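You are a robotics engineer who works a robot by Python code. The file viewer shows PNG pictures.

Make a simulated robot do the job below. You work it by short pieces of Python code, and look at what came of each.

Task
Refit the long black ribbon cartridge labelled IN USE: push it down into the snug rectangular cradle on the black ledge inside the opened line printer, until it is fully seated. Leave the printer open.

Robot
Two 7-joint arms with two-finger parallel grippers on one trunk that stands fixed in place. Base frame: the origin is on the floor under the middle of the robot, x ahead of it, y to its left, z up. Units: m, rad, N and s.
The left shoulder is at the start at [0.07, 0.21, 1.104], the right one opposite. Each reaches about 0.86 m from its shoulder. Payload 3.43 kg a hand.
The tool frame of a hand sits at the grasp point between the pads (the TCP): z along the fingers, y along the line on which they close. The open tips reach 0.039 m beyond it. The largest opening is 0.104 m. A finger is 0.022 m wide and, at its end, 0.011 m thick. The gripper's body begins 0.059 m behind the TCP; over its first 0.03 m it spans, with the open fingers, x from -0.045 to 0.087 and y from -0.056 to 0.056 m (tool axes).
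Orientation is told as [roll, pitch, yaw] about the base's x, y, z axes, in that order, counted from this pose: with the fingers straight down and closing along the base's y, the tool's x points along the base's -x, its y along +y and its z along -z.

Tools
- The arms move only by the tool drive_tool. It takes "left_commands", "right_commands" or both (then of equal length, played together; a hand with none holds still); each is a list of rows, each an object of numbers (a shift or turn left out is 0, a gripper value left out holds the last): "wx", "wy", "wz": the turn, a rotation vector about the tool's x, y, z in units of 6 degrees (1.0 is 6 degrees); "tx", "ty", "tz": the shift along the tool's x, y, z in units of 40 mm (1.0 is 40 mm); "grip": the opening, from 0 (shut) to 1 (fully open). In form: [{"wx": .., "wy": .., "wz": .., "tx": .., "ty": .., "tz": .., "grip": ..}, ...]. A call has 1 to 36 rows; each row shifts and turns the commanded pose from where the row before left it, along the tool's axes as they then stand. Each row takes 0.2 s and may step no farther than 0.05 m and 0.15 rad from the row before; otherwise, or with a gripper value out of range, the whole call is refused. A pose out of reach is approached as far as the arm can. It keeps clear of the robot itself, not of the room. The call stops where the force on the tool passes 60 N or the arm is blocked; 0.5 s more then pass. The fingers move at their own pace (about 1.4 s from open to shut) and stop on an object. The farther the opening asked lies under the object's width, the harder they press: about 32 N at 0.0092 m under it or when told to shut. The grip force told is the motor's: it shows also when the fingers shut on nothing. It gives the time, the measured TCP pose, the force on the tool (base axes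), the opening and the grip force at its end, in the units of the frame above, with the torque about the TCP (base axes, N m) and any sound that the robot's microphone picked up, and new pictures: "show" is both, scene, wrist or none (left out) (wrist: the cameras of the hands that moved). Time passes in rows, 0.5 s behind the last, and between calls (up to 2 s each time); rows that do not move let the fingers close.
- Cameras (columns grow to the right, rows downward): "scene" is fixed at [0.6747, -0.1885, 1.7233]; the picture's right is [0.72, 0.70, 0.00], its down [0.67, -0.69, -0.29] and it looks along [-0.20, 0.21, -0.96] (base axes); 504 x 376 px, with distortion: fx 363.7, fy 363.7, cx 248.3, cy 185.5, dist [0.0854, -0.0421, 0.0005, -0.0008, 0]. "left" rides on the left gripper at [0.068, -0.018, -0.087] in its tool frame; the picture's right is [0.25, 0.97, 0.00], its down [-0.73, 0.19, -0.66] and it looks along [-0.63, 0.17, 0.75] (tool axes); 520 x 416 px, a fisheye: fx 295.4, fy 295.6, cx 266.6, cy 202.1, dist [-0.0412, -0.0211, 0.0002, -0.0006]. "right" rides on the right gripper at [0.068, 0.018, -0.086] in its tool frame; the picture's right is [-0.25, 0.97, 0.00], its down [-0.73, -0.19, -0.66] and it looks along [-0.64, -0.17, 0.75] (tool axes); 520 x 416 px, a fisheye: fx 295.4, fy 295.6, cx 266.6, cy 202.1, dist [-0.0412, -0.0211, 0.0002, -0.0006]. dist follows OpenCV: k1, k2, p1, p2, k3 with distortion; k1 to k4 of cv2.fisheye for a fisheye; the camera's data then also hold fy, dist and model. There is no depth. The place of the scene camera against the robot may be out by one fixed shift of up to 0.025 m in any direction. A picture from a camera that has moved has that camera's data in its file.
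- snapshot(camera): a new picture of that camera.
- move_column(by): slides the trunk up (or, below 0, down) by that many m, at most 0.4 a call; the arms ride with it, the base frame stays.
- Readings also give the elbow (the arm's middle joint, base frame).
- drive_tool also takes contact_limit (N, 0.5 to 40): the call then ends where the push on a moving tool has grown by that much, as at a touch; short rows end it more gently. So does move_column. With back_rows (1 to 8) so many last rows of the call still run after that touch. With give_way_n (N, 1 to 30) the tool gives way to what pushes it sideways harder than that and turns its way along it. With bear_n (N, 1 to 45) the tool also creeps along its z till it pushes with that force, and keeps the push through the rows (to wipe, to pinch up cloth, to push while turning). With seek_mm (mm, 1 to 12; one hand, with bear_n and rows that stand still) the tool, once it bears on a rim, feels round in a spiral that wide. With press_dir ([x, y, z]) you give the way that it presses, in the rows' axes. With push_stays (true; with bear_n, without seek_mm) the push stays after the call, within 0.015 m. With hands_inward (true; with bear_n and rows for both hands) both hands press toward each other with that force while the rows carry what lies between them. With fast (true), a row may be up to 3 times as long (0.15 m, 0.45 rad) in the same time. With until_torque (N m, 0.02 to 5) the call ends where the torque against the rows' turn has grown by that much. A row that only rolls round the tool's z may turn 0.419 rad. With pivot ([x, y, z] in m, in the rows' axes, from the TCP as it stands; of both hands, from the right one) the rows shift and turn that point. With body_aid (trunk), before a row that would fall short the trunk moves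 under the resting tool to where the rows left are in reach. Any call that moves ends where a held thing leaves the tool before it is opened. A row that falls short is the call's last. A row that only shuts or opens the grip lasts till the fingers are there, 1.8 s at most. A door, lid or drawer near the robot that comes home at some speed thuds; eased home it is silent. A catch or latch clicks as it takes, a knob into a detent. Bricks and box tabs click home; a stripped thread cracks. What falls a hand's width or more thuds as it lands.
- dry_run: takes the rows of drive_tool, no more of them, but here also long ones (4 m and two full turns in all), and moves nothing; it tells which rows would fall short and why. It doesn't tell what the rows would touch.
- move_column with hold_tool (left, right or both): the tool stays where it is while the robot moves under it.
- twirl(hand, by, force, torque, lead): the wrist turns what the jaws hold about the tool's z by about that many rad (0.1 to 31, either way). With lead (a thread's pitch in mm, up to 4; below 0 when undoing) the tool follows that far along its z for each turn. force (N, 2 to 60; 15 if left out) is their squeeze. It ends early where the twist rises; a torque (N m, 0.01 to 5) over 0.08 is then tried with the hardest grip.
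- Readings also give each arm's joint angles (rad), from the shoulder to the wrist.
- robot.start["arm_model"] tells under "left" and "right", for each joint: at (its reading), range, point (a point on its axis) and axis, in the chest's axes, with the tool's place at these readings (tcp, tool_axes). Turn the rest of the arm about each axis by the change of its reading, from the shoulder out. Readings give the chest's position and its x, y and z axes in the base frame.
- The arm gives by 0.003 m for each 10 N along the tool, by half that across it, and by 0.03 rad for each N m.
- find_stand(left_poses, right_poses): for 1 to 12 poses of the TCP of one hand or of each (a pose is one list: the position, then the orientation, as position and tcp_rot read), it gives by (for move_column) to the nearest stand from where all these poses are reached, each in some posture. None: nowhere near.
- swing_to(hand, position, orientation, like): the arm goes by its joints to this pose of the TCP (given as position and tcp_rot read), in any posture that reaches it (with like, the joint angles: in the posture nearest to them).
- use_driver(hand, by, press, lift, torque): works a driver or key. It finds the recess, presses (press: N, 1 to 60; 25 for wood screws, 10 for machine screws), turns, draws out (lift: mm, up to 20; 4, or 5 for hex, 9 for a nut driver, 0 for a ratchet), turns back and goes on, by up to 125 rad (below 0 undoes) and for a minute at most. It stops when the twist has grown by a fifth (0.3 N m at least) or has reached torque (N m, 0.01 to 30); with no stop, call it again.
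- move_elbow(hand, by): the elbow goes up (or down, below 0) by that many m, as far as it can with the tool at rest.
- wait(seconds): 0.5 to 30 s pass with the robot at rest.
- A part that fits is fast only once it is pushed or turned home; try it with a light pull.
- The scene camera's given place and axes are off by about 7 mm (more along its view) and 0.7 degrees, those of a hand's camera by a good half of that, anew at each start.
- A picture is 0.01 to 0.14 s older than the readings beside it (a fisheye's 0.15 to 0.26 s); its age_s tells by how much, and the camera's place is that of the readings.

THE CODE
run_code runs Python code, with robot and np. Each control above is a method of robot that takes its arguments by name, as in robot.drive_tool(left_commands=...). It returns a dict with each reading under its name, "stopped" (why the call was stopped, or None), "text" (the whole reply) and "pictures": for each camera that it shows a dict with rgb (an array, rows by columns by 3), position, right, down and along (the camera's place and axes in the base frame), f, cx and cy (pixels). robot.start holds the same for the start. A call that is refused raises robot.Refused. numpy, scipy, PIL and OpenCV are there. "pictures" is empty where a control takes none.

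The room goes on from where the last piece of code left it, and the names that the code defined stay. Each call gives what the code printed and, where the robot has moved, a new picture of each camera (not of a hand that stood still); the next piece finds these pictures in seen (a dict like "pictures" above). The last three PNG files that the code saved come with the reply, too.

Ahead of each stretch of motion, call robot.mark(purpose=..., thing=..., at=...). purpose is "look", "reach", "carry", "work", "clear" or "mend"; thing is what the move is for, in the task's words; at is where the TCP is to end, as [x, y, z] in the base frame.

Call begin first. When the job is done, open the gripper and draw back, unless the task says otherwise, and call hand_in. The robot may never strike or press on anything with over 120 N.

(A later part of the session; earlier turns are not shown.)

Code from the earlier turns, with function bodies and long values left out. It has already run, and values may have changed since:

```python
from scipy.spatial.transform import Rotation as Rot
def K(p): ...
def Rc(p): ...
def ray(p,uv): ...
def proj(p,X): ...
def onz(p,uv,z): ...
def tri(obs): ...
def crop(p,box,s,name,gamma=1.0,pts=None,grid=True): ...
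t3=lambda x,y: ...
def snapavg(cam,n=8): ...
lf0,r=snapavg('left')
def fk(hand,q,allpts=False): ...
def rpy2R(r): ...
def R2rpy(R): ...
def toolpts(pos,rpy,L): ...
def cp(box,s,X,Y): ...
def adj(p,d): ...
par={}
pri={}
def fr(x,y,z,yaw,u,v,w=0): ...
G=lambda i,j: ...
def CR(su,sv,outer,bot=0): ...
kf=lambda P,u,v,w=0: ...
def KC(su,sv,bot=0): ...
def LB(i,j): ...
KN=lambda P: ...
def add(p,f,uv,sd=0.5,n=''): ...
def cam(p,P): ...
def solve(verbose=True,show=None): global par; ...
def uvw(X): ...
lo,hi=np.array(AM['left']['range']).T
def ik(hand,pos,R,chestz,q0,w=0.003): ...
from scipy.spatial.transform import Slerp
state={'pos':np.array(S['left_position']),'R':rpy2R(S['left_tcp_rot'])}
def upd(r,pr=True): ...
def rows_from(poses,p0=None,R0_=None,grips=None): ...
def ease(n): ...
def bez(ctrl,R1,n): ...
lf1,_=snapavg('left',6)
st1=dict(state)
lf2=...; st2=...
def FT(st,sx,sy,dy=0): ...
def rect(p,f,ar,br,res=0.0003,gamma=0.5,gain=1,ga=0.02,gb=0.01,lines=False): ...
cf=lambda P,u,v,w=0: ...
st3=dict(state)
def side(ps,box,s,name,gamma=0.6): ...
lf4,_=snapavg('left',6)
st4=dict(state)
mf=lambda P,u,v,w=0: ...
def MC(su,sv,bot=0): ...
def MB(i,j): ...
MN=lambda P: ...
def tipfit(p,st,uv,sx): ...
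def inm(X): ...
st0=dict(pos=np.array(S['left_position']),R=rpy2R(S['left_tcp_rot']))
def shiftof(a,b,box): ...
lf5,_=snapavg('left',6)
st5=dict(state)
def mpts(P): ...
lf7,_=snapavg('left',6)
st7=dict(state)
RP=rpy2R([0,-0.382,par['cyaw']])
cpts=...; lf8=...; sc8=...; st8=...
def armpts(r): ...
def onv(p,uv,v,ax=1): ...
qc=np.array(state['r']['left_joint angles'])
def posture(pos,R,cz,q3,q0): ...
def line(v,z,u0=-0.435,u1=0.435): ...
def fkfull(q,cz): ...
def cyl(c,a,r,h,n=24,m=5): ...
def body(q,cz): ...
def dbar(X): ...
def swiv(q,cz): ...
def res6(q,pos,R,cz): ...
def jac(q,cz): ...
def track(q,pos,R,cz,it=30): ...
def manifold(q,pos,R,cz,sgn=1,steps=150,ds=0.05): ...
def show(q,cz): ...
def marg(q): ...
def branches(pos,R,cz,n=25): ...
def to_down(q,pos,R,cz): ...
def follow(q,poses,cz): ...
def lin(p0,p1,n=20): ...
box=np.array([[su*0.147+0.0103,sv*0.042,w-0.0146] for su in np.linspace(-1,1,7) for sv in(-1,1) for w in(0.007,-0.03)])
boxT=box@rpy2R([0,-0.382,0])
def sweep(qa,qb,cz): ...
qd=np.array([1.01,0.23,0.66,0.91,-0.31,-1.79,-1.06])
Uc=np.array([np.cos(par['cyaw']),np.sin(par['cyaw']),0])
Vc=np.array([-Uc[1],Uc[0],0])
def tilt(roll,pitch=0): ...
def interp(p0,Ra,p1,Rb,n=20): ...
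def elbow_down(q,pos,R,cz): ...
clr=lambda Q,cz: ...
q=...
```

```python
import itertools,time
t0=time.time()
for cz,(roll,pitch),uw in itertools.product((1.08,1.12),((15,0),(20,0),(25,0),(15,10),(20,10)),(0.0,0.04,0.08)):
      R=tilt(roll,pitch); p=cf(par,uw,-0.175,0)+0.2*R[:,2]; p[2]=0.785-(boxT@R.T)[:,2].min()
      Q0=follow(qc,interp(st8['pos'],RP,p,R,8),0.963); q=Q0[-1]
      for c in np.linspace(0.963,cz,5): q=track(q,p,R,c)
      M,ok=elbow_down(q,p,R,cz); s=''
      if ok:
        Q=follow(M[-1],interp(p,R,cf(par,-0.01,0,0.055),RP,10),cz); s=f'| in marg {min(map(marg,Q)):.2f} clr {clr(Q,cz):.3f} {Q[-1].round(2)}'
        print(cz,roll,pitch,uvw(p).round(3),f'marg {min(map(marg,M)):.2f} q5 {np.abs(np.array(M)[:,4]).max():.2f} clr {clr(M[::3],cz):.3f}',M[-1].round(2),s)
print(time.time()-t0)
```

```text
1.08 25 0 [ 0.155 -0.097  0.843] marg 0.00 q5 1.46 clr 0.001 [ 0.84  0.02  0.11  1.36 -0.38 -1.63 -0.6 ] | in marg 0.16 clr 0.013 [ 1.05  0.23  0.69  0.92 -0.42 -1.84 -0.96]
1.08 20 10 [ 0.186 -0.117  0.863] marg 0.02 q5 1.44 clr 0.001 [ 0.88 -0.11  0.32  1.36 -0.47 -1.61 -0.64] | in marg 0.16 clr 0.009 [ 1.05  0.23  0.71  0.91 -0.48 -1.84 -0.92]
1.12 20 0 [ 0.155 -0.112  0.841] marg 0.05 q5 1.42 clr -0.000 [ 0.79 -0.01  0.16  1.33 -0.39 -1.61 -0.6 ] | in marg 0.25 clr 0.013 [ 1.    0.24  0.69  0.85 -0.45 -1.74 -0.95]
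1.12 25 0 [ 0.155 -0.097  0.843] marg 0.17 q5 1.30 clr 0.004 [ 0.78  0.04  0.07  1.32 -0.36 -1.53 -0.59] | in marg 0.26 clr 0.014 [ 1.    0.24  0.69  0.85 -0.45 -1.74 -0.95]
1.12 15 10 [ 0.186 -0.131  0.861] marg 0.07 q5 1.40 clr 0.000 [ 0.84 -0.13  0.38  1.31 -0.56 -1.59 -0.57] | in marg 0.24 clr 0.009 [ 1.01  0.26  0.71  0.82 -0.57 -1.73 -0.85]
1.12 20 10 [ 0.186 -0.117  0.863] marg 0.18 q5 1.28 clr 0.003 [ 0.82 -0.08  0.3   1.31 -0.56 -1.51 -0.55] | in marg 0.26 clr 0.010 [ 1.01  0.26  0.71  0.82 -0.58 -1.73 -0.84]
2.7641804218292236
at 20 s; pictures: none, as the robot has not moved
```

```python
t0=time.time(); cand=[]
for cz,roll,pitch,yawd,uw,vw in itertools.product((1.1,1.13),(15,20,25,30),(0,),(0,),(0.04,0.07,0.1,0.13,0.16),(-0.2,-0.22)):
      R=Rot.from_rotvec([0,0,np.radians(yawd)]).as_matrix()@tilt(roll,pitch); p=cf(par,uw,vw,0)+0.2*R[:,2]; p[2]=0.778-(boxT@R.T)[:,2].min()
      Q0=follow(qc,interp(st8['pos'],RP,p,R,8),0.963); q=Q0[-1]
      for c in np.linspace(0.963,cz,5): q=track(q,p,R,c)
      if np.linalg.norm(res6(q,p,R,cz))>1e-3: continue
      M,ok=elbow_down(q,p,R,cz)
      if ok and M[-1][2]>-0.5 and min(map(marg,M))>0.07:
        Q=follow(M[-1],interp(p,R,cf(par,-0.01,0,0.052),RP,10),cz)
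        print(cz,roll,uw,vw,uvw(p).round(3),f'marg {min(map(marg,M)):.2f} clr {clr(M[::3],cz):.3f}',M[-1].round(2),f'| in marg {min(map(marg,Q)):.2f} clr {clr(Q,cz):.3f} {Q[-1].round(2)}')
print(time.time()-t0)
```

```text
1.1 15 0.16 -0.2 [ 0.235 -0.152  0.832] marg 0.20 clr 0.026 [ 0.93 -0.09  0.03  1.09 -0.32 -1.56 -0.48] | in marg 0.21 clr 0.018 [ 1.02  0.24  0.7   0.88 -0.48 -1.79 -0.92]
1.1 15 0.16 -0.22 [ 0.235 -0.172  0.832] marg 0.13 clr 0.040 [ 0.89 -0.11  0.02  1.17 -0.35 -1.61 -0.43] | in marg 0.20 clr 0.018 [ 1.02  0.24  0.7   0.87 -0.48 -1.79 -0.92]
1.1 20 0.13 -0.2 [ 0.205 -0.137  0.834] marg 0.14 clr 0.024 [ 0.86 -0.04  0.01  1.23 -0.33 -1.58 -0.52] | in marg 0.21 clr 0.017 [ 1.02  0.24  0.69  0.88 -0.44 -1.79 -0.95]
1.1 20 0.16 -0.2 [ 0.235 -0.137  0.834] marg 0.26 clr 0.030 [ 0.93 -0.05 -0.06  1.09 -0.26 -1.5  -0.51] | in marg 0.22 clr 0.018 [ 1.02  0.23  0.69  0.89 -0.44 -1.79 -0.96]
1.1 20 0.16 -0.22 [ 0.235 -0.157  0.834] marg 0.20 clr 0.043 [ 0.89 -0.06 -0.08  1.17 -0.27 -1.55 -0.48] | in marg 0.21 clr 0.018 [ 1.02  0.23  0.69  0.89 -0.43 -1.79 -0.96]
1.1 25 0.1 -0.2 [ 0.175 -0.122  0.836] marg 0.09 clr 0.024 [ 0.79  0.01  0.01  1.36 -0.35 -1.58 -0.53] | in marg 0.21 clr 0.018 [ 1.02  0.23  0.69  0.89 -0.43 -1.79 -0.96]
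1.1 25 0.13 -0.2 [ 0.205 -0.122  0.836] marg 0.23 clr 0.028 [ 0.85  0.01 -0.08  1.24 -0.26 -1.52 -0.54] | in marg 0.22 clr 0.018 [ 1.01  0.23  0.69  0.89 -0.41 -1.79 -0.98]
1.1 25 0.13 -0.22 [ 0.205 -0.142  0.836] marg 0.15 clr 0.042 [ 0.82 -0.   -0.09  1.31 -0.33 -1.56 -0.45] | in marg 0.21 clr 0.019 [ 1.02  0.24  0.7   0.88 -0.45 -1.79 -0.94]
1.1 25 0.16 -0.2 [ 0.235 -0.122  0.836] marg 0.34 clr 0.033 [ 0.93 -0.01 -0.14  1.09 -0.19 -1.44 -0.54] | in marg 0.22 clr 0.018 [ 1.01  0.23  0.68  0.89 -0.4  -1.79 -0.98]
1.1 25 0.16 -0.22 [ 0.235 -0.142  0.836] marg 0.27 clr 0.047 [ 0.89 -0.02 -0.16  1.17 -0.23 -1.49 -0.48] | in marg 0.22 clr 0.018 [ 1.02  0.23  0.69  0.89 -0.42 -1.79 -0.97]
1.1 30 0.07 -0.2 [ 0.145 -0.107  0.838] marg 0.08 clr 0.026 [ 0.73  0.07  0.01  1.46 -0.38 -1.56 -0.54] | in marg 0.21 clr 0.019 [ 1.02  0.23  0.69  0.89 -0.43 -1.79 -0.96]
1.1 30 0.1 -0.2 [ 0.175 -0.107  0.838] marg 0.21 clr 0.030 [ 0.79  0.07 -0.09  1.36 -0.28 -1.51 -0.55] | in marg 0.22 clr 0.019 [ 1.01  0.23  0.68  0.89 -0.4  -1.79 -0.99]
1.1 30 0.1 -0.22 [ 0.175 -0.127  0.838] marg 0.12 clr 0.043 [ 0.76  0.06 -0.11  1.43 -0.33 -1.55 -0.48] | in marg 0.21 clr 0.019 [ 1.02  0.23  0.69  0.89 -0.42 -1.79 -0.97]
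1.1 30 0.13 -0.2 [ 0.205 -0.107  0.838] marg 0.32 clr 0.033 [ 0.85  0.06 -0.17  1.23 -0.2  -1.45 -0.56] | in marg 0.22 clr 0.018 [ 1.01  0.23  0.68  0.9  -0.39 -1.79 -1.  ]
1.1 30 0.13 -0.22 [ 0.205 -0.127  0.838] marg 0.25 clr 0.047 [ 0.82  0.05 -0.19  1.31 -0.21 -1.49 -0.52] | in marg 0.22 clr 0.018 [ 1.01  0.23  0.68  0.9  -0.38 -1.79 -1.  ]
1.1 30 0.16 -0.2 [ 0.235 -0.107  0.838] marg 0.41 clr 0.038 [ 0.92  0.02 -0.23  1.09 -0.09 -1.38 -0.61] | in marg 0.22 clr 0.018 [ 1.01  0.23  0.67  0.91 -0.33 -1.79 -1.04]
1.1 30 0.16 -0.22 [ 0.235 -0.127  0.838] marg 0.36 clr 0.052 [ 0.89  0.02 -0.26  1.17 -0.12 -1.43 -0.55] | in marg 0.22 clr 0.018 [ 1.01  0.23  0.67  0.9  -0.34 -1.79 -1.03]
1.13 15 0.13 -0.2 [ 0.205 -0.152  0.832] marg 0.16 clr 0.023 [ 0.83 -0.07  0.08  1.2  -0.39 -1.57 -0.47] | in marg 0.28 clr 0.018 [ 0.99  0.26  0.69  0.81 -0.51 -1.7  -0.9 ]
1.13 15 0.13 -0.22 [ 0.205 -0.172  0.832] marg 0.08 clr 0.038 [ 0.79 -0.09  0.06  1.27 -0.39 -1.61 -0.45] | in marg 0.26 clr 0.018 [ 0.99  0.25  0.69  0.82 -0.49 -1.7  -0.91]
1.13 15 0.16 -0.2 [ 0.235 -0.152  0.832] marg 0.28 clr 0.029 [ 0.9  -0.08  0.01  1.05 -0.29 -1.49 -0.5 ] | in marg 0.29 clr 0.018 [ 0.99  0.25  0.69  0.82 -0.48 -1.71 -0.92]
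1.13 15 0.16 -0.22 [ 0.235 -0.172  0.832] marg 0.22 clr 0.043 [ 0.85 -0.09 -0.01  1.13 -0.33 -1.53 -0.44] | in marg 0.28 clr 0.018 [ 0.99  0.26  0.69  0.81 -0.5  -1.7  -0.91]
1.13 20 0.1 -0.2 [ 0.175 -0.137  0.834] marg 0.11 clr 0.022 [ 0.76 -0.02  0.08  1.32 -0.42 -1.57 -0.49] | in marg 0.28 clr 0.018 [ 0.99  0.26  0.69  0.81 -0.51 -1.7  -0.9 ]
1.13 20 0.13 -0.2 [ 0.205 -0.137  0.834] marg 0.24 clr 0.027 [ 0.82 -0.03 -0.01  1.2  -0.3  -1.51 -0.52] | in marg 0.29 clr 0.018 [ 0.98  0.25  0.69  0.83 -0.46 -1.71 -0.95]
1.13 20 0.13 -0.22 [ 0.205 -0.157  0.834] marg 0.17 clr 0.041 [ 0.78 -0.04 -0.03  1.27 -0.36 -1.55 -0.44] | in marg 0.28 clr 0.018 [ 0.99  0.25  0.69  0.82 -0.49 -1.7  -0.92]
1.13 20 0.16 -0.2 [ 0.235 -0.137  0.834] marg 0.35 clr 0.032 [ 0.89 -0.04 -0.08  1.06 -0.24 -1.43 -0.52] | in marg 0.30 clr 0.018 [ 0.98  0.25  0.69  0.83 -0.46 -1.71 -0.94]
1.13 20 0.16 -0.22 [ 0.235 -0.157  0.834] marg 0.29 clr 0.046 [ 0.85 -0.05 -0.1   1.14 -0.27 -1.48 -0.47] | in marg 0.29 clr 0.018 [ 0.99  0.25  0.69  0.82 -0.47 -1.71 -0.94]
1.13 25 0.07 -0.2 [ 0.145 -0.122  0.836] marg 0.08 clr 0.024 [ 0.7   0.03  0.07  1.43 -0.42 -1.56 -0.52] | in marg 0.28 clr 0.018 [ 0.99  0.25  0.69  0.82 -0.48 -1.71 -0.93]
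1.13 25 0.1 -0.2 [ 0.175 -0.122  0.836] marg 0.22 clr 0.027 [ 0.75  0.03 -0.03  1.33 -0.33 -1.5  -0.53] | in marg 0.29 clr 0.018 [ 0.98  0.25  0.69  0.83 -0.46 -1.71 -0.95]
1.13 25 0.1 -0.22 [ 0.175 -0.142  0.836] marg 0.14 clr 0.041 [ 0.72  0.02 -0.04  1.4  -0.36 -1.54 -0.47] | in marg 0.28 clr 0.019 [ 0.99  0.25  0.69  0.82 -0.47 -1.71 -0.94]
1.13 25 0.13 -0.2 [ 0.205 -0.122  0.836] marg 0.33 clr 0.031 [ 0.82  0.02 -0.1   1.2  -0.25 -1.44 -0.53] | in marg 0.30 clr 0.018 [ 0.98  0.25  0.69  0.83 -0.45 -1.71 -0.95]
1.13 25 0.13 -0.22 [ 0.205 -0.142  0.836] marg 0.26 clr 0.045 [ 0.78  0.01 -0.13  1.28 -0.26 -1.48 -0.5 ] | in marg 0.29 clr 0.018 [ 0.98  0.25  0.68  0.83 -0.43 -1.71 -0.97]
1.13 25 0.16 -0.2 [ 0.235 -0.122  0.836] marg 0.39 clr 0.036 [ 0.89 -0.01 -0.16  1.06 -0.14 -1.37 -0.58] | in marg 0.29 clr 0.018 [ 0.98  0.24  0.68  0.84 -0.4  -1.71 -0.99]
1.13 25 0.16 -0.22 [ 0.235 -0.142  0.836] marg 0.36 clr 0.050 [ 0.85 -0.01 -0.19  1.14 -0.16 -1.42 -0.53] | in marg 0.29 clr 0.018 [ 0.98  0.24  0.68  0.84 -0.4  -1.71 -0.99]
1.13 30 0.04 -0.2 [ 0.115 -0.107  0.838] marg 0.10 clr 0.027 [ 0.64  0.09  0.07  1.53 -0.45 -1.53 -0.53] | in marg 0.29 clr 0.019 [ 0.99  0.25  0.69  0.82 -0.49 -1.71 -0.92]
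1.13 30 0.07 -0.2 [ 0.145 -0.107  0.838] marg 0.23 clr 0.029 [ 0.69  0.09 -0.04  1.43 -0.32 -1.48 -0.56] | in marg 0.29 clr 0.019 [ 0.98  0.25  0.68  0.83 -0.43 -1.71 -0.96]
1.13 30 0.07 -0.22 [ 0.145 -0.127  0.838] marg 0.14 clr 0.043 [ 0.66  0.09 -0.05  1.5  -0.4  -1.52 -0.46] | in marg 0.28 clr 0.019 [ 0.99  0.25  0.69  0.82 -0.48 -1.71 -0.92]
1.13 30 0.1 -0.2 [ 0.175 -0.107  0.838] marg 0.33 clr 0.032 [ 0.75  0.08 -0.13  1.33 -0.21 -1.43 -0.59] | in marg 0.29 clr 0.018 [ 0.98  0.24  0.68  0.84 -0.39 -1.71 -1.  ]
1.13 30 0.1 -0.22 [ 0.175 -0.127  0.838] marg 0.26 clr 0.046 [ 0.72  0.08 -0.15  1.4  -0.25 -1.47 -0.51] | in marg 0.29 clr 0.019 [ 0.98  0.24  0.68  0.84 -0.41 -1.71 -0.98]
1.13 30 0.13 -0.2 [ 0.205 -0.107  0.838] marg 0.42 clr 0.036 [ 0.82  0.06 -0.19  1.2  -0.13 -1.38 -0.6 ] | in marg 0.29 clr 0.018 [ 0.98  0.24  0.67  0.85 -0.37 -1.71 -1.01]
1.13 30 0.13 -0.22 [ 0.205 -0.127  0.838] marg 0.36 clr 0.049 [ 0.78  0.06 -0.22  1.28 -0.16 -1.42 -0.54] | in marg 0.29 clr 0.018 [ 0.98  0.24  0.67  0.84 -0.38 -1.71 -1.01]
1.13 30 0.16 -0.2 [ 0.235 -0.107  0.838] marg 0.42 clr 0.041 [ 0.89  0.02 -0.24  1.05 -0.05 -1.31 -0.63] | in marg 0.29 clr 0.018 [ 0.98  0.24  0.67  0.85 -0.35 -1.72 -1.04]
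1.13 30 0.16 -0.22 [ 0.235 -0.127  0.838] marg 0.42 clr 0.054 [ 0.85  0.02 -0.28  1.13 -0.06 -1.36 -0.58] | in marg 0.29 clr 0.018 [ 0.98  0.24  0.67  0.85 -0.34 -1.72 -1.04]
13.903472423553467
at 20 s; pictures: none, as the robot has not moved
```

```python
RS=tilt(20); ps=cf(par,0.205,-0.147,0.078)
poses=bez([state['pos']-0.05*Vc+0.01*Uc,ps],RS,12)
Q=follow(qc,poses,0.9639); print([round(clr([q],0.9639),3) for q in Q])
rows=rows_from(poses); d=robot.dry_run(left_commands=rows)['text']; print(d)
if 'every row' in d:
    robot.mark(purpose='mend',thing='ribbon cartridge labelled IN USE',at=ps.tolist())
    r=upd(robot.drive_tool(left_commands=rows))
    if r['stopped'] is None:
        r=upd(robot.move_column(by=0.15,hold_tool='left'))
    q=np.array(r['left_joint angles']); cz=r['chest position'][2]; show(q,cz); print(uvw(state['pos']))
    M,ok=elbow_down(q,*fkfull(q,cz)[2:],cz); print(ok,min(map(marg,M)),clr(M,cz),M[-1],fkfull(M[-1],cz)[0][3])
```

```text
[np.float64(-0.004), np.float64(0.004), np.float64(0.02), np.float64(0.037), np.float64(0.052), np.float64(0.063), np.float64(0.073), np.float64(0.081), np.float64(0.087), np.float64(0.092), np.float64(0.096), np.float64(0.097)]
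every row is in reach
time: 22.7
left_position: [0.7197, 0.1531, 0.8375]
left_tcp_rot: [0.367, -0.359, -0.925]
left_contact_force: [0.2, 1.2, -2.6]
left_torque: [-0.06, 0.02, 0.0]
left_grip_width: 0.0801
left_finger_force: 31.6
left_joint angles: [1.962, 0.314, -1.977, 1.15, -1.082, 0.099, 1.604]
left_elbow: [0.394, 0.2935, 1.0823]
left joints allow a turn about the tool's z of: [4.887, -1.571]
the left forearm leant on something, up to 5 N
trunk travel left (down, up): [-0.458, 0.482]
chest position: [0.0033, -0.0001, 0.9628]
chest axes: [[1.0, 0.0, -0.0043], [0.0, 1.0, 0.0011], [0.0043, -0.0011, 1.0]]
stops so far: 1
time: 25.7
left_position: [0.7192, 0.1535, 0.837]
left_tcp_rot: [0.366, -0.358, -0.925]
left_contact_force: [0.0, 0.4, -2.6]
left_torque: [-0.03, 0.04, -0.01]
left_grip_width: 0.0801
left_finger_force: 31.2
left_joint angles: [1.712, 0.328, -2.056, 1.178, -0.852, -0.082, 1.623]
left_elbow: [0.4142, 0.2993, 1.151]
trunk travel left (down, up): [-0.608, 0.332]
chest position: [0.0049, -0.0021, 1.1136]
chest axes: [[1.0, 0.0, -0.0044], [0.0, 1.0, 0.0011], [0.0044, -0.0011, 1.0]]
stops so far: 1
  sw 64 [ 1.71  0.33 -2.06  1.18 -0.85 -0.08  1.62] elb [-0.114 -0.262  1.148] j5 0.086 j6 0.097 fore 0.101 smin 0.076
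[ 0.2056 -0.1489  0.837 ]
True 0.12854805110028877 0.031497116519653395 [ 0.8178 -0.0464  0.0094  1.2698 -0.3431 -1.5769 -0.496 ] [0.3488 0.193  0.8934]
at 26 s; pictures: scene, right, left
```

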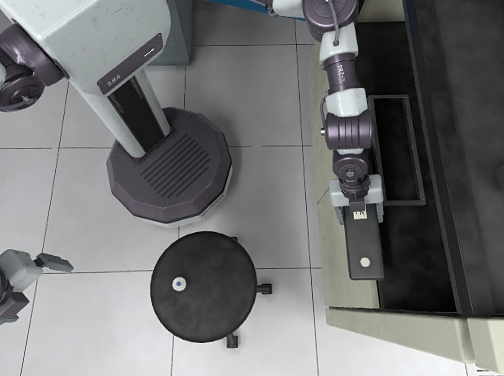

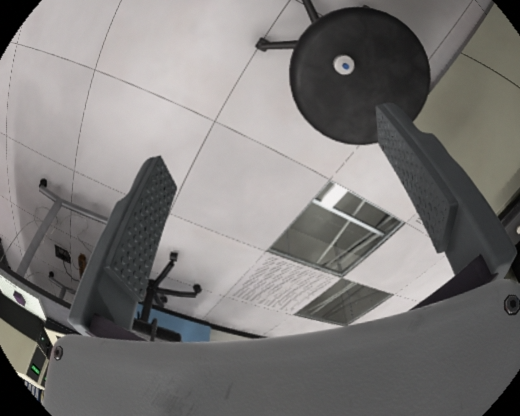

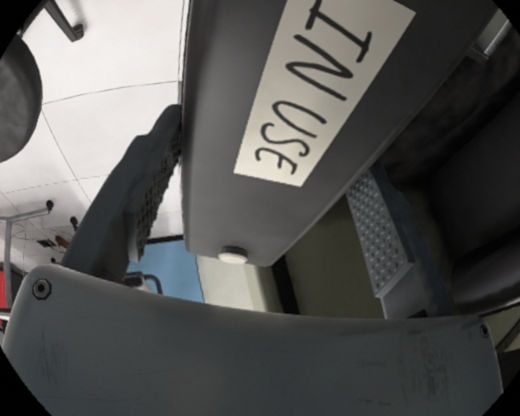

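```python
lf9,_=snapavg('left',8); lf9['cam']='left'; st9=dict(state)
sc9,_=snapavg('scene',4); sc9['cam']='scene'
r=upd(robot.move_elbow(hand='left',by=-0.255))
q=np.array(r['left_joint angles']); cz=r['chest position'][2]; show(q,cz); print(uvw(state['pos']))
```

```text
time: 28.7
left_position: [0.72, 0.153, 0.8371]
left_tcp_rot: [0.373, -0.355, -0.921]
left_contact_force: [-0.1, -0.7, -3.0]
left_torque: [-0.02, 0.02, 0.02]
left_grip_width: 0.0801
left_finger_force: 30.9
left_joint angles: [0.948, 0.056, -0.031, 1.087, -1.119, -1.456, 0.278]
left_elbow: [0.3781, 0.2277, 0.9291]
left hand out of reach, approached as far as the arm can: row 1
trunk travel left (down, up): [-0.608, 0.332]
chest position: [0.0047, -0.001, 1.112]
chest axes: [[1.0, 0.0001, -0.0042], [-0.0001, 1.0, 0.001], [0.0042, -0.001, 1.0]]
stops so far: 1
  sw 178 [ 0.95  0.06 -0.03  1.09 -1.12 -1.46  0.28] elb [-0.091 -0.339  0.93 ] j5 0.079 j6 0.090 fore 0.095 smin 0.070
[ 0.2065 -0.1486  0.8371]
at 29 s; pictures: scene
```

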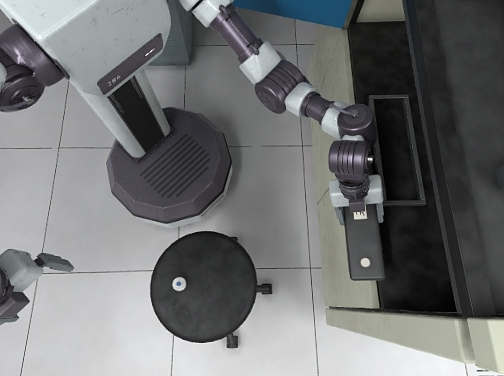

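```python
sc10,_=snapavg('scene',4); sc10['cam']='scene'; st10=dict(state)
side([sc9,sc10],(325,170,400,290),9,'a.png',0.6)
crop(lf9,(440,0,520,90),10,'b.png',0.5,pts=proj(cam(lf9,par),cpts(par)))
crop(lf9,(170,160,320,280),9,'c.png',0.6)
```

```text
at 29 s; pictures: a.png, b.png, c.png
```

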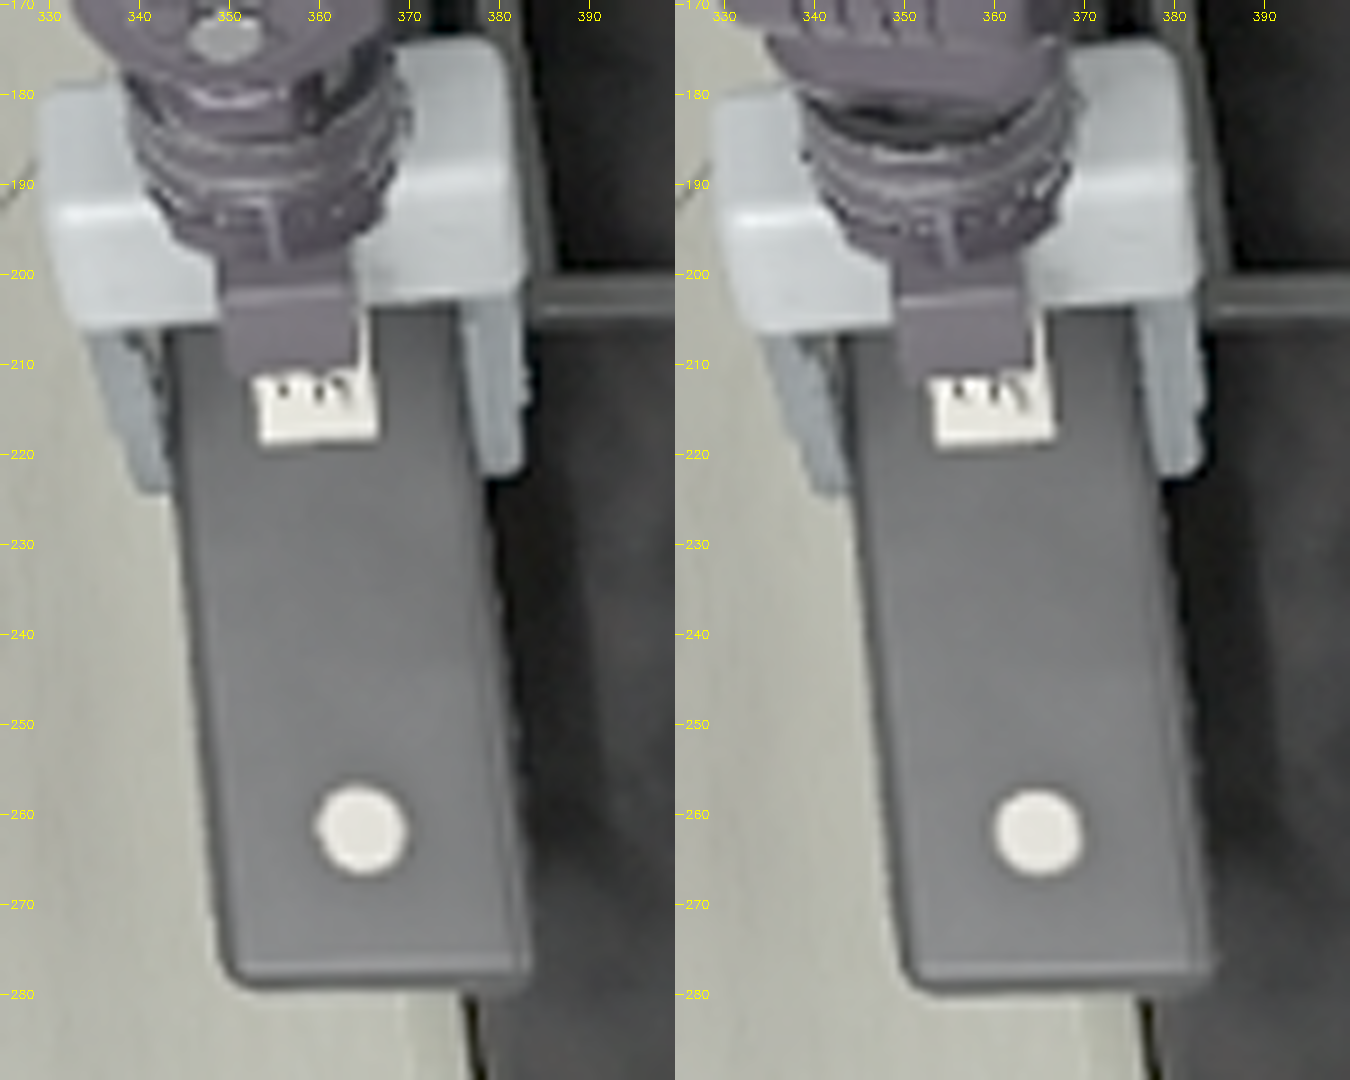

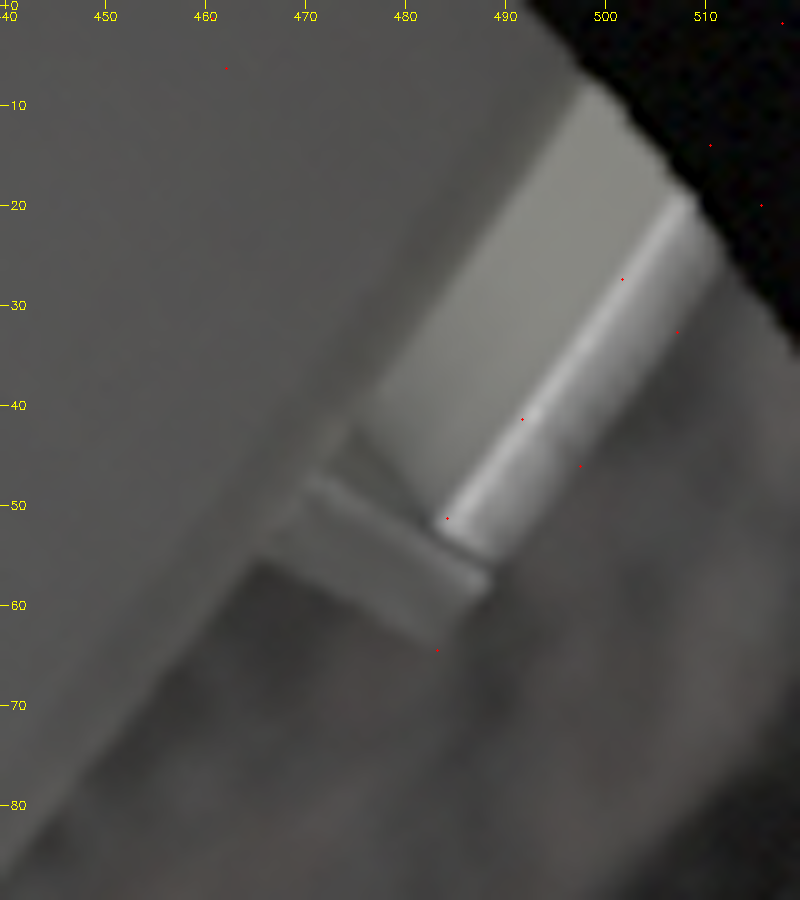

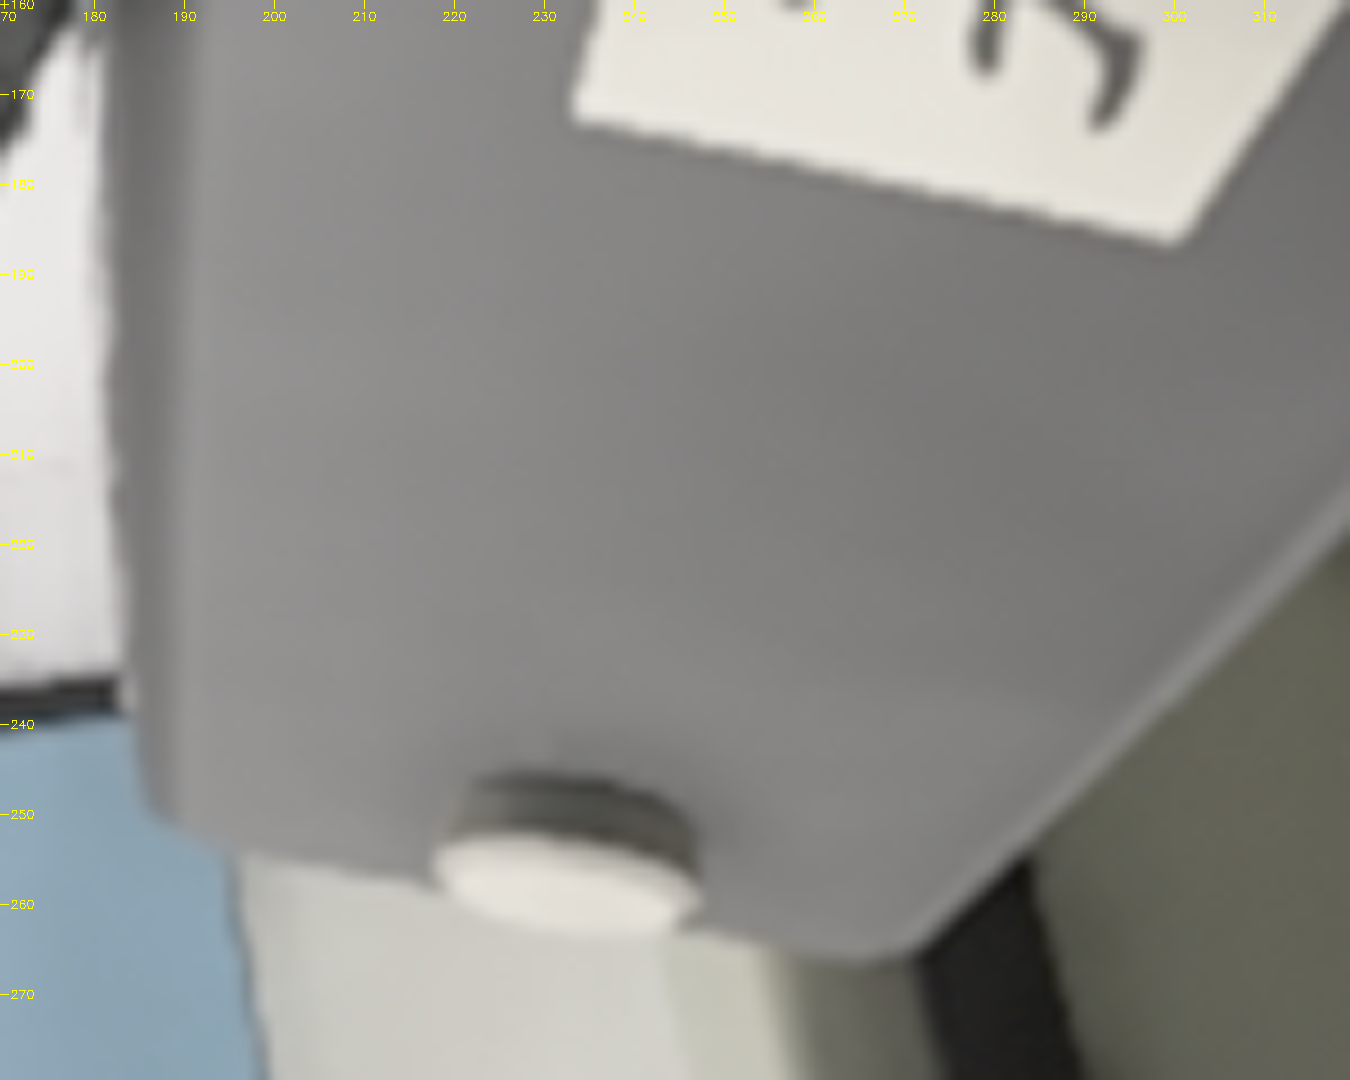

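```python
RH0=rpy2R([0,-0.382,0])
par.update(h0=0.0103,h1=0.,h2=-0.0146,h3=0.,h4=0.,h5=0.)
pri.update(h0=(0.0103,0.0015),h1=(0,0.0004),h2=(-0.0146,0.0015),h3=(0,0.004),h4=(0,0.005),h5=(0,0.003))
def hpose(P,st):
    Rl=st['R']@RH0.T; return st['pos']+Rl@np.array([P['h0'],P['h1'],P['h2']]),Rl@Rot.from_rotvec([P['h3'],P['h4'],P['h5']]).as_matrix()
def hf(P,st,u,v,w=0): o,R=hpose(P,st); return o+R@np.array([u,v,w])
HB=lambda st,i,j:(lambda P:hf(P,st,P[f'l{i}'],P[f'lw{j}']))
HN=lambda st:(lambda P:hf(P,st,P['nu'],P['nv'],P['nh']))
prs=((lf0,st0),(lf1,st1),(lf2,st2),(lf4,st4),(lf5,st5),(lf7,st7),(lf8,st8),(lf9,st9))
mt={k:np.mean([st['R'].T@(p[k]-(st['pos'] if k=='position' else 0)) for p,st in prs],0) for k in('position','right','down','along')}; print(mt)
lfT=dict(lf9); lfT.update(mt); stT=dict(pos=np.zeros(3),R=np.eye(3))
b=(170,160)
add(lfT,HB(stT,1,0),cp(b,9,569,121),0.6,'h'); add(lfT,HB(stT,1,1),cp(b,9,1180,249),0.6,'h'); add(lfT,HB(stT,0,1),t3(1249,37),1,'h'); add(lfT,HN(stT),cp(b,9,566,886),0.5,'hn')
b=(330,70)
add(sc8,HB(st8,1,0),cp(b,8,239,538),0.4,'h8'); add(sc8,HB(st8,1,1),cp(b,8,337,537),0.4,'h8'); add(sc8,HN(st8),cp(b,8,327,840),0.3,'h8n')
b=(325,170)
add(sc9,HB(st9,1,0),cp(b,9,261,446),0.4,'h9'); add(sc9,HB(st9,1,1),cp(b,9,379,439),0.4,'h9'); add(sc9,HN(st9),cp(b,9,361,830),0.3,'h9n')
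add(sc10,HB(st10,1,0),cp(b,9,936-675,448),0.4,'h10'); add(sc10,HB(st10,1,1),cp(b,9,1056-675,440),0.4,'h10'); add(sc10,HN(st10),cp(b,9,1039-675,832),0.3,'h10n')
add(lf9,CR(1,1,0),cp((440,0),10,431,524),1,'c9'); add(lf9,CR(1,1,1),cp((440,0),10,436,649),1,'c9')
solve(False)
q=np.array(state['r']['left_joint angles']); cz=state['r']['chest position'][2]
RP=Rot.from_rotvec([0,0,par['cyaw']]).as_matrix()@Rot.from_rotvec([par['h3'],par['h4'],par['h5']]).as_matrix().T@RH0
print(R2rpy(RP))
pin=cf(par,-par['h0'],-par['h1'],0.055)
poses=bez([pin],RP,14)
for (p,R),k in zip(poses,follow(q,poses,cz)): print(uvw(p).round(3),round((p+boxT@R.T)[:,2].min()-par['cz'],3),end=''); show(k,cz)
print(robot.dry_run(left_commands=rows_from(poses+[(pin-[0,0,0.025],RP)]))['text'])
```

```text
{'position': array([ 0.0684, -0.018 , -0.0859]), 'right': array([ 0.2536,  0.9673, -0.0008]), 'down': array([-0.7298,  0.1908, -0.6566]), 'along': array([-0.6349,  0.1671,  0.7543])}
rms 0.8911817139813291
scene0=-0.0014±0.0023; scene1=0.0017±0.0024; scene2=0.0144±0.0011; scene3=0.0109±0.0022; scene4=0.0032±0.0022; scene5=-0.0015±0.0012; left0=-0.0011±0.0003; left1=0.0022±0.0005; left2=0.0022±0.0007; left3=0.0022±0.0013; left4=0.0002±0.0014; left5=0.0003±0.0008; right0=-0.0029±0.0015; right1=0.0017±0.0012; right2=0.0076±0.0013; right3=0.0125±0.0022; right4=0.0115±0.0022; right5=0.0016±0.0017; gx=0.7731±0.0020; gy=0.1233±0.0018; gyaw=-44.9552±0.0906; gp=0.6089±0.0010; cx=0.6796±0.0007; cy=0.4038±0.0006; cz=0.7567±0.0011; cyaw=-44.9351±0.0949; cL=0.3089±0.0009; cW=0.0887±0.0007; ct=0.0132±0.0004; cd=0.0165±0.0008; kx=0.5719±0.0006; ky=-0.2061±0.0006; kz=0.5889±0.0008; kyaw=-44.8240±0.1161; kL=0.2924±0.0010; kW=0.0746±0.0007; kH=0.0281±0.0036; l0=-0.0855±0.0005; l1=0.0063±0.0005; lw0=-0.0142±0.0004; lw1=0.0169±0.0004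; nu=0.1108±0.0005; nv=0.0010±0.0004; nh=0.0064±0.0004; fx=0.0107±0.0003; fy=0.0526±0.0003; fz=0.0396±0.0007; mx=0.5459±0.0006; my=-0.2208±0.0006; myaw=-45.2411±0.1982; h0=0.0091±0.0007; h1=0.0002±0.0003; h2=-0.0131±0.0007; h3=-0.0002±0.0038; h4=-0.0027±0.0037; h5=0.0009±0.0023
[ 0.0002 -0.3793 -0.7852]
[ 0.203 -0.147  0.837] 0.023  sw 179 [ 0.96  0.05 -0.02  1.08 -1.13 -1.47  0.28] elb [-0.091 -0.339  0.932] j5 0.076 j6 0.087 fore 0.093 smin 0.070
[ 0.195 -0.142  0.836] 0.023  sw -179 [ 0.95  0.06  0.03  1.07 -1.16 -1.47  0.27] elb [-0.093 -0.337  0.932] j5 0.069 j6 0.080 fore 0.088 smin 0.068
[ 0.182 -0.133  0.834] 0.022  sw -177 [ 0.96  0.07  0.09  1.06 -1.21 -1.49  0.26] elb [-0.096 -0.334  0.933] j5 0.057 j6 0.069 fore 0.081 smin 0.065
[ 0.165 -0.121  0.832] 0.021  sw -173 [ 0.96  0.08  0.18  1.03 -1.27 -1.51  0.25] elb [-0.1   -0.329  0.934] j5 0.042 j6 0.055 fore 0.071 smin 0.061
[ 0.145 -0.107  0.83 ] 0.019  sw -169 [ 0.98  0.1   0.26  0.99 -1.33 -1.53  0.24] elb [-0.107 -0.321  0.939] j5 0.028 j6 0.037 fore 0.060 smin 0.058
[ 0.122 -0.091  0.827] 0.018  sw -166 [ 0.99  0.13  0.35  0.93 -1.38 -1.54  0.22] elb [-0.116 -0.31   0.945] j5 0.022 j6 0.018 fore 0.049 smin 0.055
[ 0.098 -0.075  0.824] 0.016  sw -164 [ 1.02  0.18  0.41  0.86 -1.42 -1.54  0.19] elb [-0.129 -0.296  0.954] j5 0.024 j6 0.012 fore 0.043 smin 0.053
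[ 0.074 -0.058  0.822] 0.015  sw -163 [ 1.04  0.24  0.45  0.77 -1.42 -1.52  0.15] elb [-0.144 -0.282  0.964] j5 0.026 j6 0.015 fore 0.043 smin 0.052
[ 0.052 -0.042  0.819] 0.013  sw -163 [ 1.07  0.3   0.46  0.68 -1.38 -1.5   0.08] elb [-0.161 -0.269  0.974] j5 0.028 j6 0.019 fore 0.044 smin 0.050
[ 0.031 -0.028  0.816] 0.012  sw -164 [ 1.09  0.36  0.46  0.59 -1.33 -1.47 -0.  ] elb [-0.176 -0.258  0.985] j5 0.030 j6 0.023 fore 0.044 smin 0.047
[ 0.014 -0.016  0.814] 0.011  sw -164 [ 1.12  0.4   0.45  0.51 -1.26 -1.45 -0.09] elb [-0.189 -0.249  0.996] j5 0.031 j6 0.027 fore 0.042 smin 0.043
[ 0.002 -0.008  0.813] 0.011  sw -165 [ 1.14  0.44  0.45  0.44 -1.2  -1.43 -0.18] elb [-0.198 -0.243  1.005] j5 0.031 j6 0.027 fore 0.038 smin 0.039
[-0.006 -0.002  0.812] 0.01  sw -165 [ 1.15  0.46  0.45  0.4  -1.15 -1.42 -0.24] elb [-0.204 -0.24   1.011] j5 0.031 j6 0.027 fore 0.036 smin 0.037
[-0.009 -0.     0.812] 0.01  sw -165 [ 1.16  0.47  0.44  0.38 -1.13 -1.42 -0.26] elb [-0.206 -0.238  1.013] j5 0.031 j6 0.026 fore 0.035 smin 0.036
every row is in reach
at 29 s; pictures: scene
```

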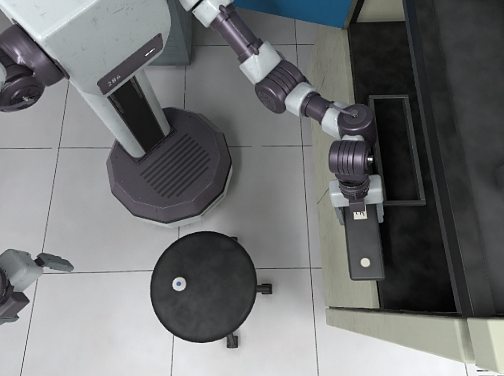

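```python
box=np.array([[su*0.147+par['h0'],sv*(0.0375 if w<-0.025 else 0.042),w+par['h2']] for su in np.linspace(-1,1,7) for sv in(-1,1) for w in(0.007,-0.023,-0.031)]); boxT=box@RH0
sl=Slerp([0,1],Rot.from_matrix([state['R'],RP])); h0=(state['pos']+boxT@state['R'].T)[:,2].min()-par['cz']; poses=[]
for s in ease(18):
    s=min(s,1); R=sl(s**1.4).as_matrix(); p=state['pos']+(pin-state['pos'])*s
    p[2]=par['cz']+0.010+(h0-0.010)*(1-s)**2.5-(boxT@R.T)[:,2].min(); poses.append((p,R))
Q=follow(q,poses,cz); print(clr(Q,cz),min(map(marg,Q)),Q[-1],uvw(poses[-1][0]))
rows=rows_from(poses); d=robot.dry_run(left_commands=rows)['text']; print(d)
if 'every row' in d and clr(Q,cz)>0.014:
    robot.mark(purpose='carry',thing='ribbon cartridge labelled IN USE',at=cf(par,-par['h0'],0,0.035).tolist())
    r=upd(robot.drive_tool(left_commands=rows+[{}]))
    lf11,_=snapavg('left',8); lf11['cam']='left'; st11=dict(state)
    sc11,_=snapavg('scene',4); sc11['cam']='scene'
    q=np.array(r['left_joint angles']); cz=r['chest position'][2]; show(q,cz)
    def rel(st):
        o,R=hpose(par,st); return (uvw(o)-[0,0,par['cz']]).round(4),np.degrees(Rot.from_matrix(Rot.from_rotvec([0,0,-par['cyaw']]).as_matrix()@R).as_rotvec()).round(2)
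    print(rel(state))
    crop(lf11,(0,0,520,416),3,'a.png',0.6,pts=proj(cam(lf11,par),cpts(par)))
    crop(sc11,(350,80,450,220),9,'c.png',0.6,pts=proj(cam(sc11,par),[HN(st11)(par),HB(st11,1,0)(par),HB(st11,1,1)(par)]))
```

```text
0.01552239179981325 0.044295559422190545 [ 1.1663  0.4712  0.4248  0.3678 -1.1331 -1.4    -0.2496] [-0.0091 -0.0002  0.8113]
every row is in reach
time: 33.2
left_position: [0.6744, 0.4114, 0.8101]
left_tcp_rot: [0.002, -0.381, -0.786]
left_contact_force: [0.0, -0.2, -1.6]
left_torque: [0.02, 0.01, -0.02]
left_grip_width: 0.0801
left_finger_force: 31.2
left_joint angles: [1.093, 0.398, 0.611, 0.532, -1.045, -1.564, -0.377]
left_elbow: [0.3645, 0.3662, 0.9859]
left joints allow a turn about the tool's z of: [2.793, -5.411]
trunk travel left (down, up): [-0.608, 0.332]
chest position: [0.0047, -0.0006, 1.1135]
chest axes: [[1.0, 0.0, -0.0041], [0.0, 1.0, -0.0001], [0.0041, 0.0001, 1.0]]
stops so far: 1
  sw -157 [ 1.09  0.4   0.61  0.53 -1.04 -1.56 -0.38] elb [-0.194 -0.251  0.988] j5 0.040 j6 0.028 fore 0.052 smin 0.041
(array([0.    , 0.002 , 0.0403]), array([ 0.1 , -0.1 , -0.01]))
at 33 s; pictures: scene, left, a.png, c.png
```

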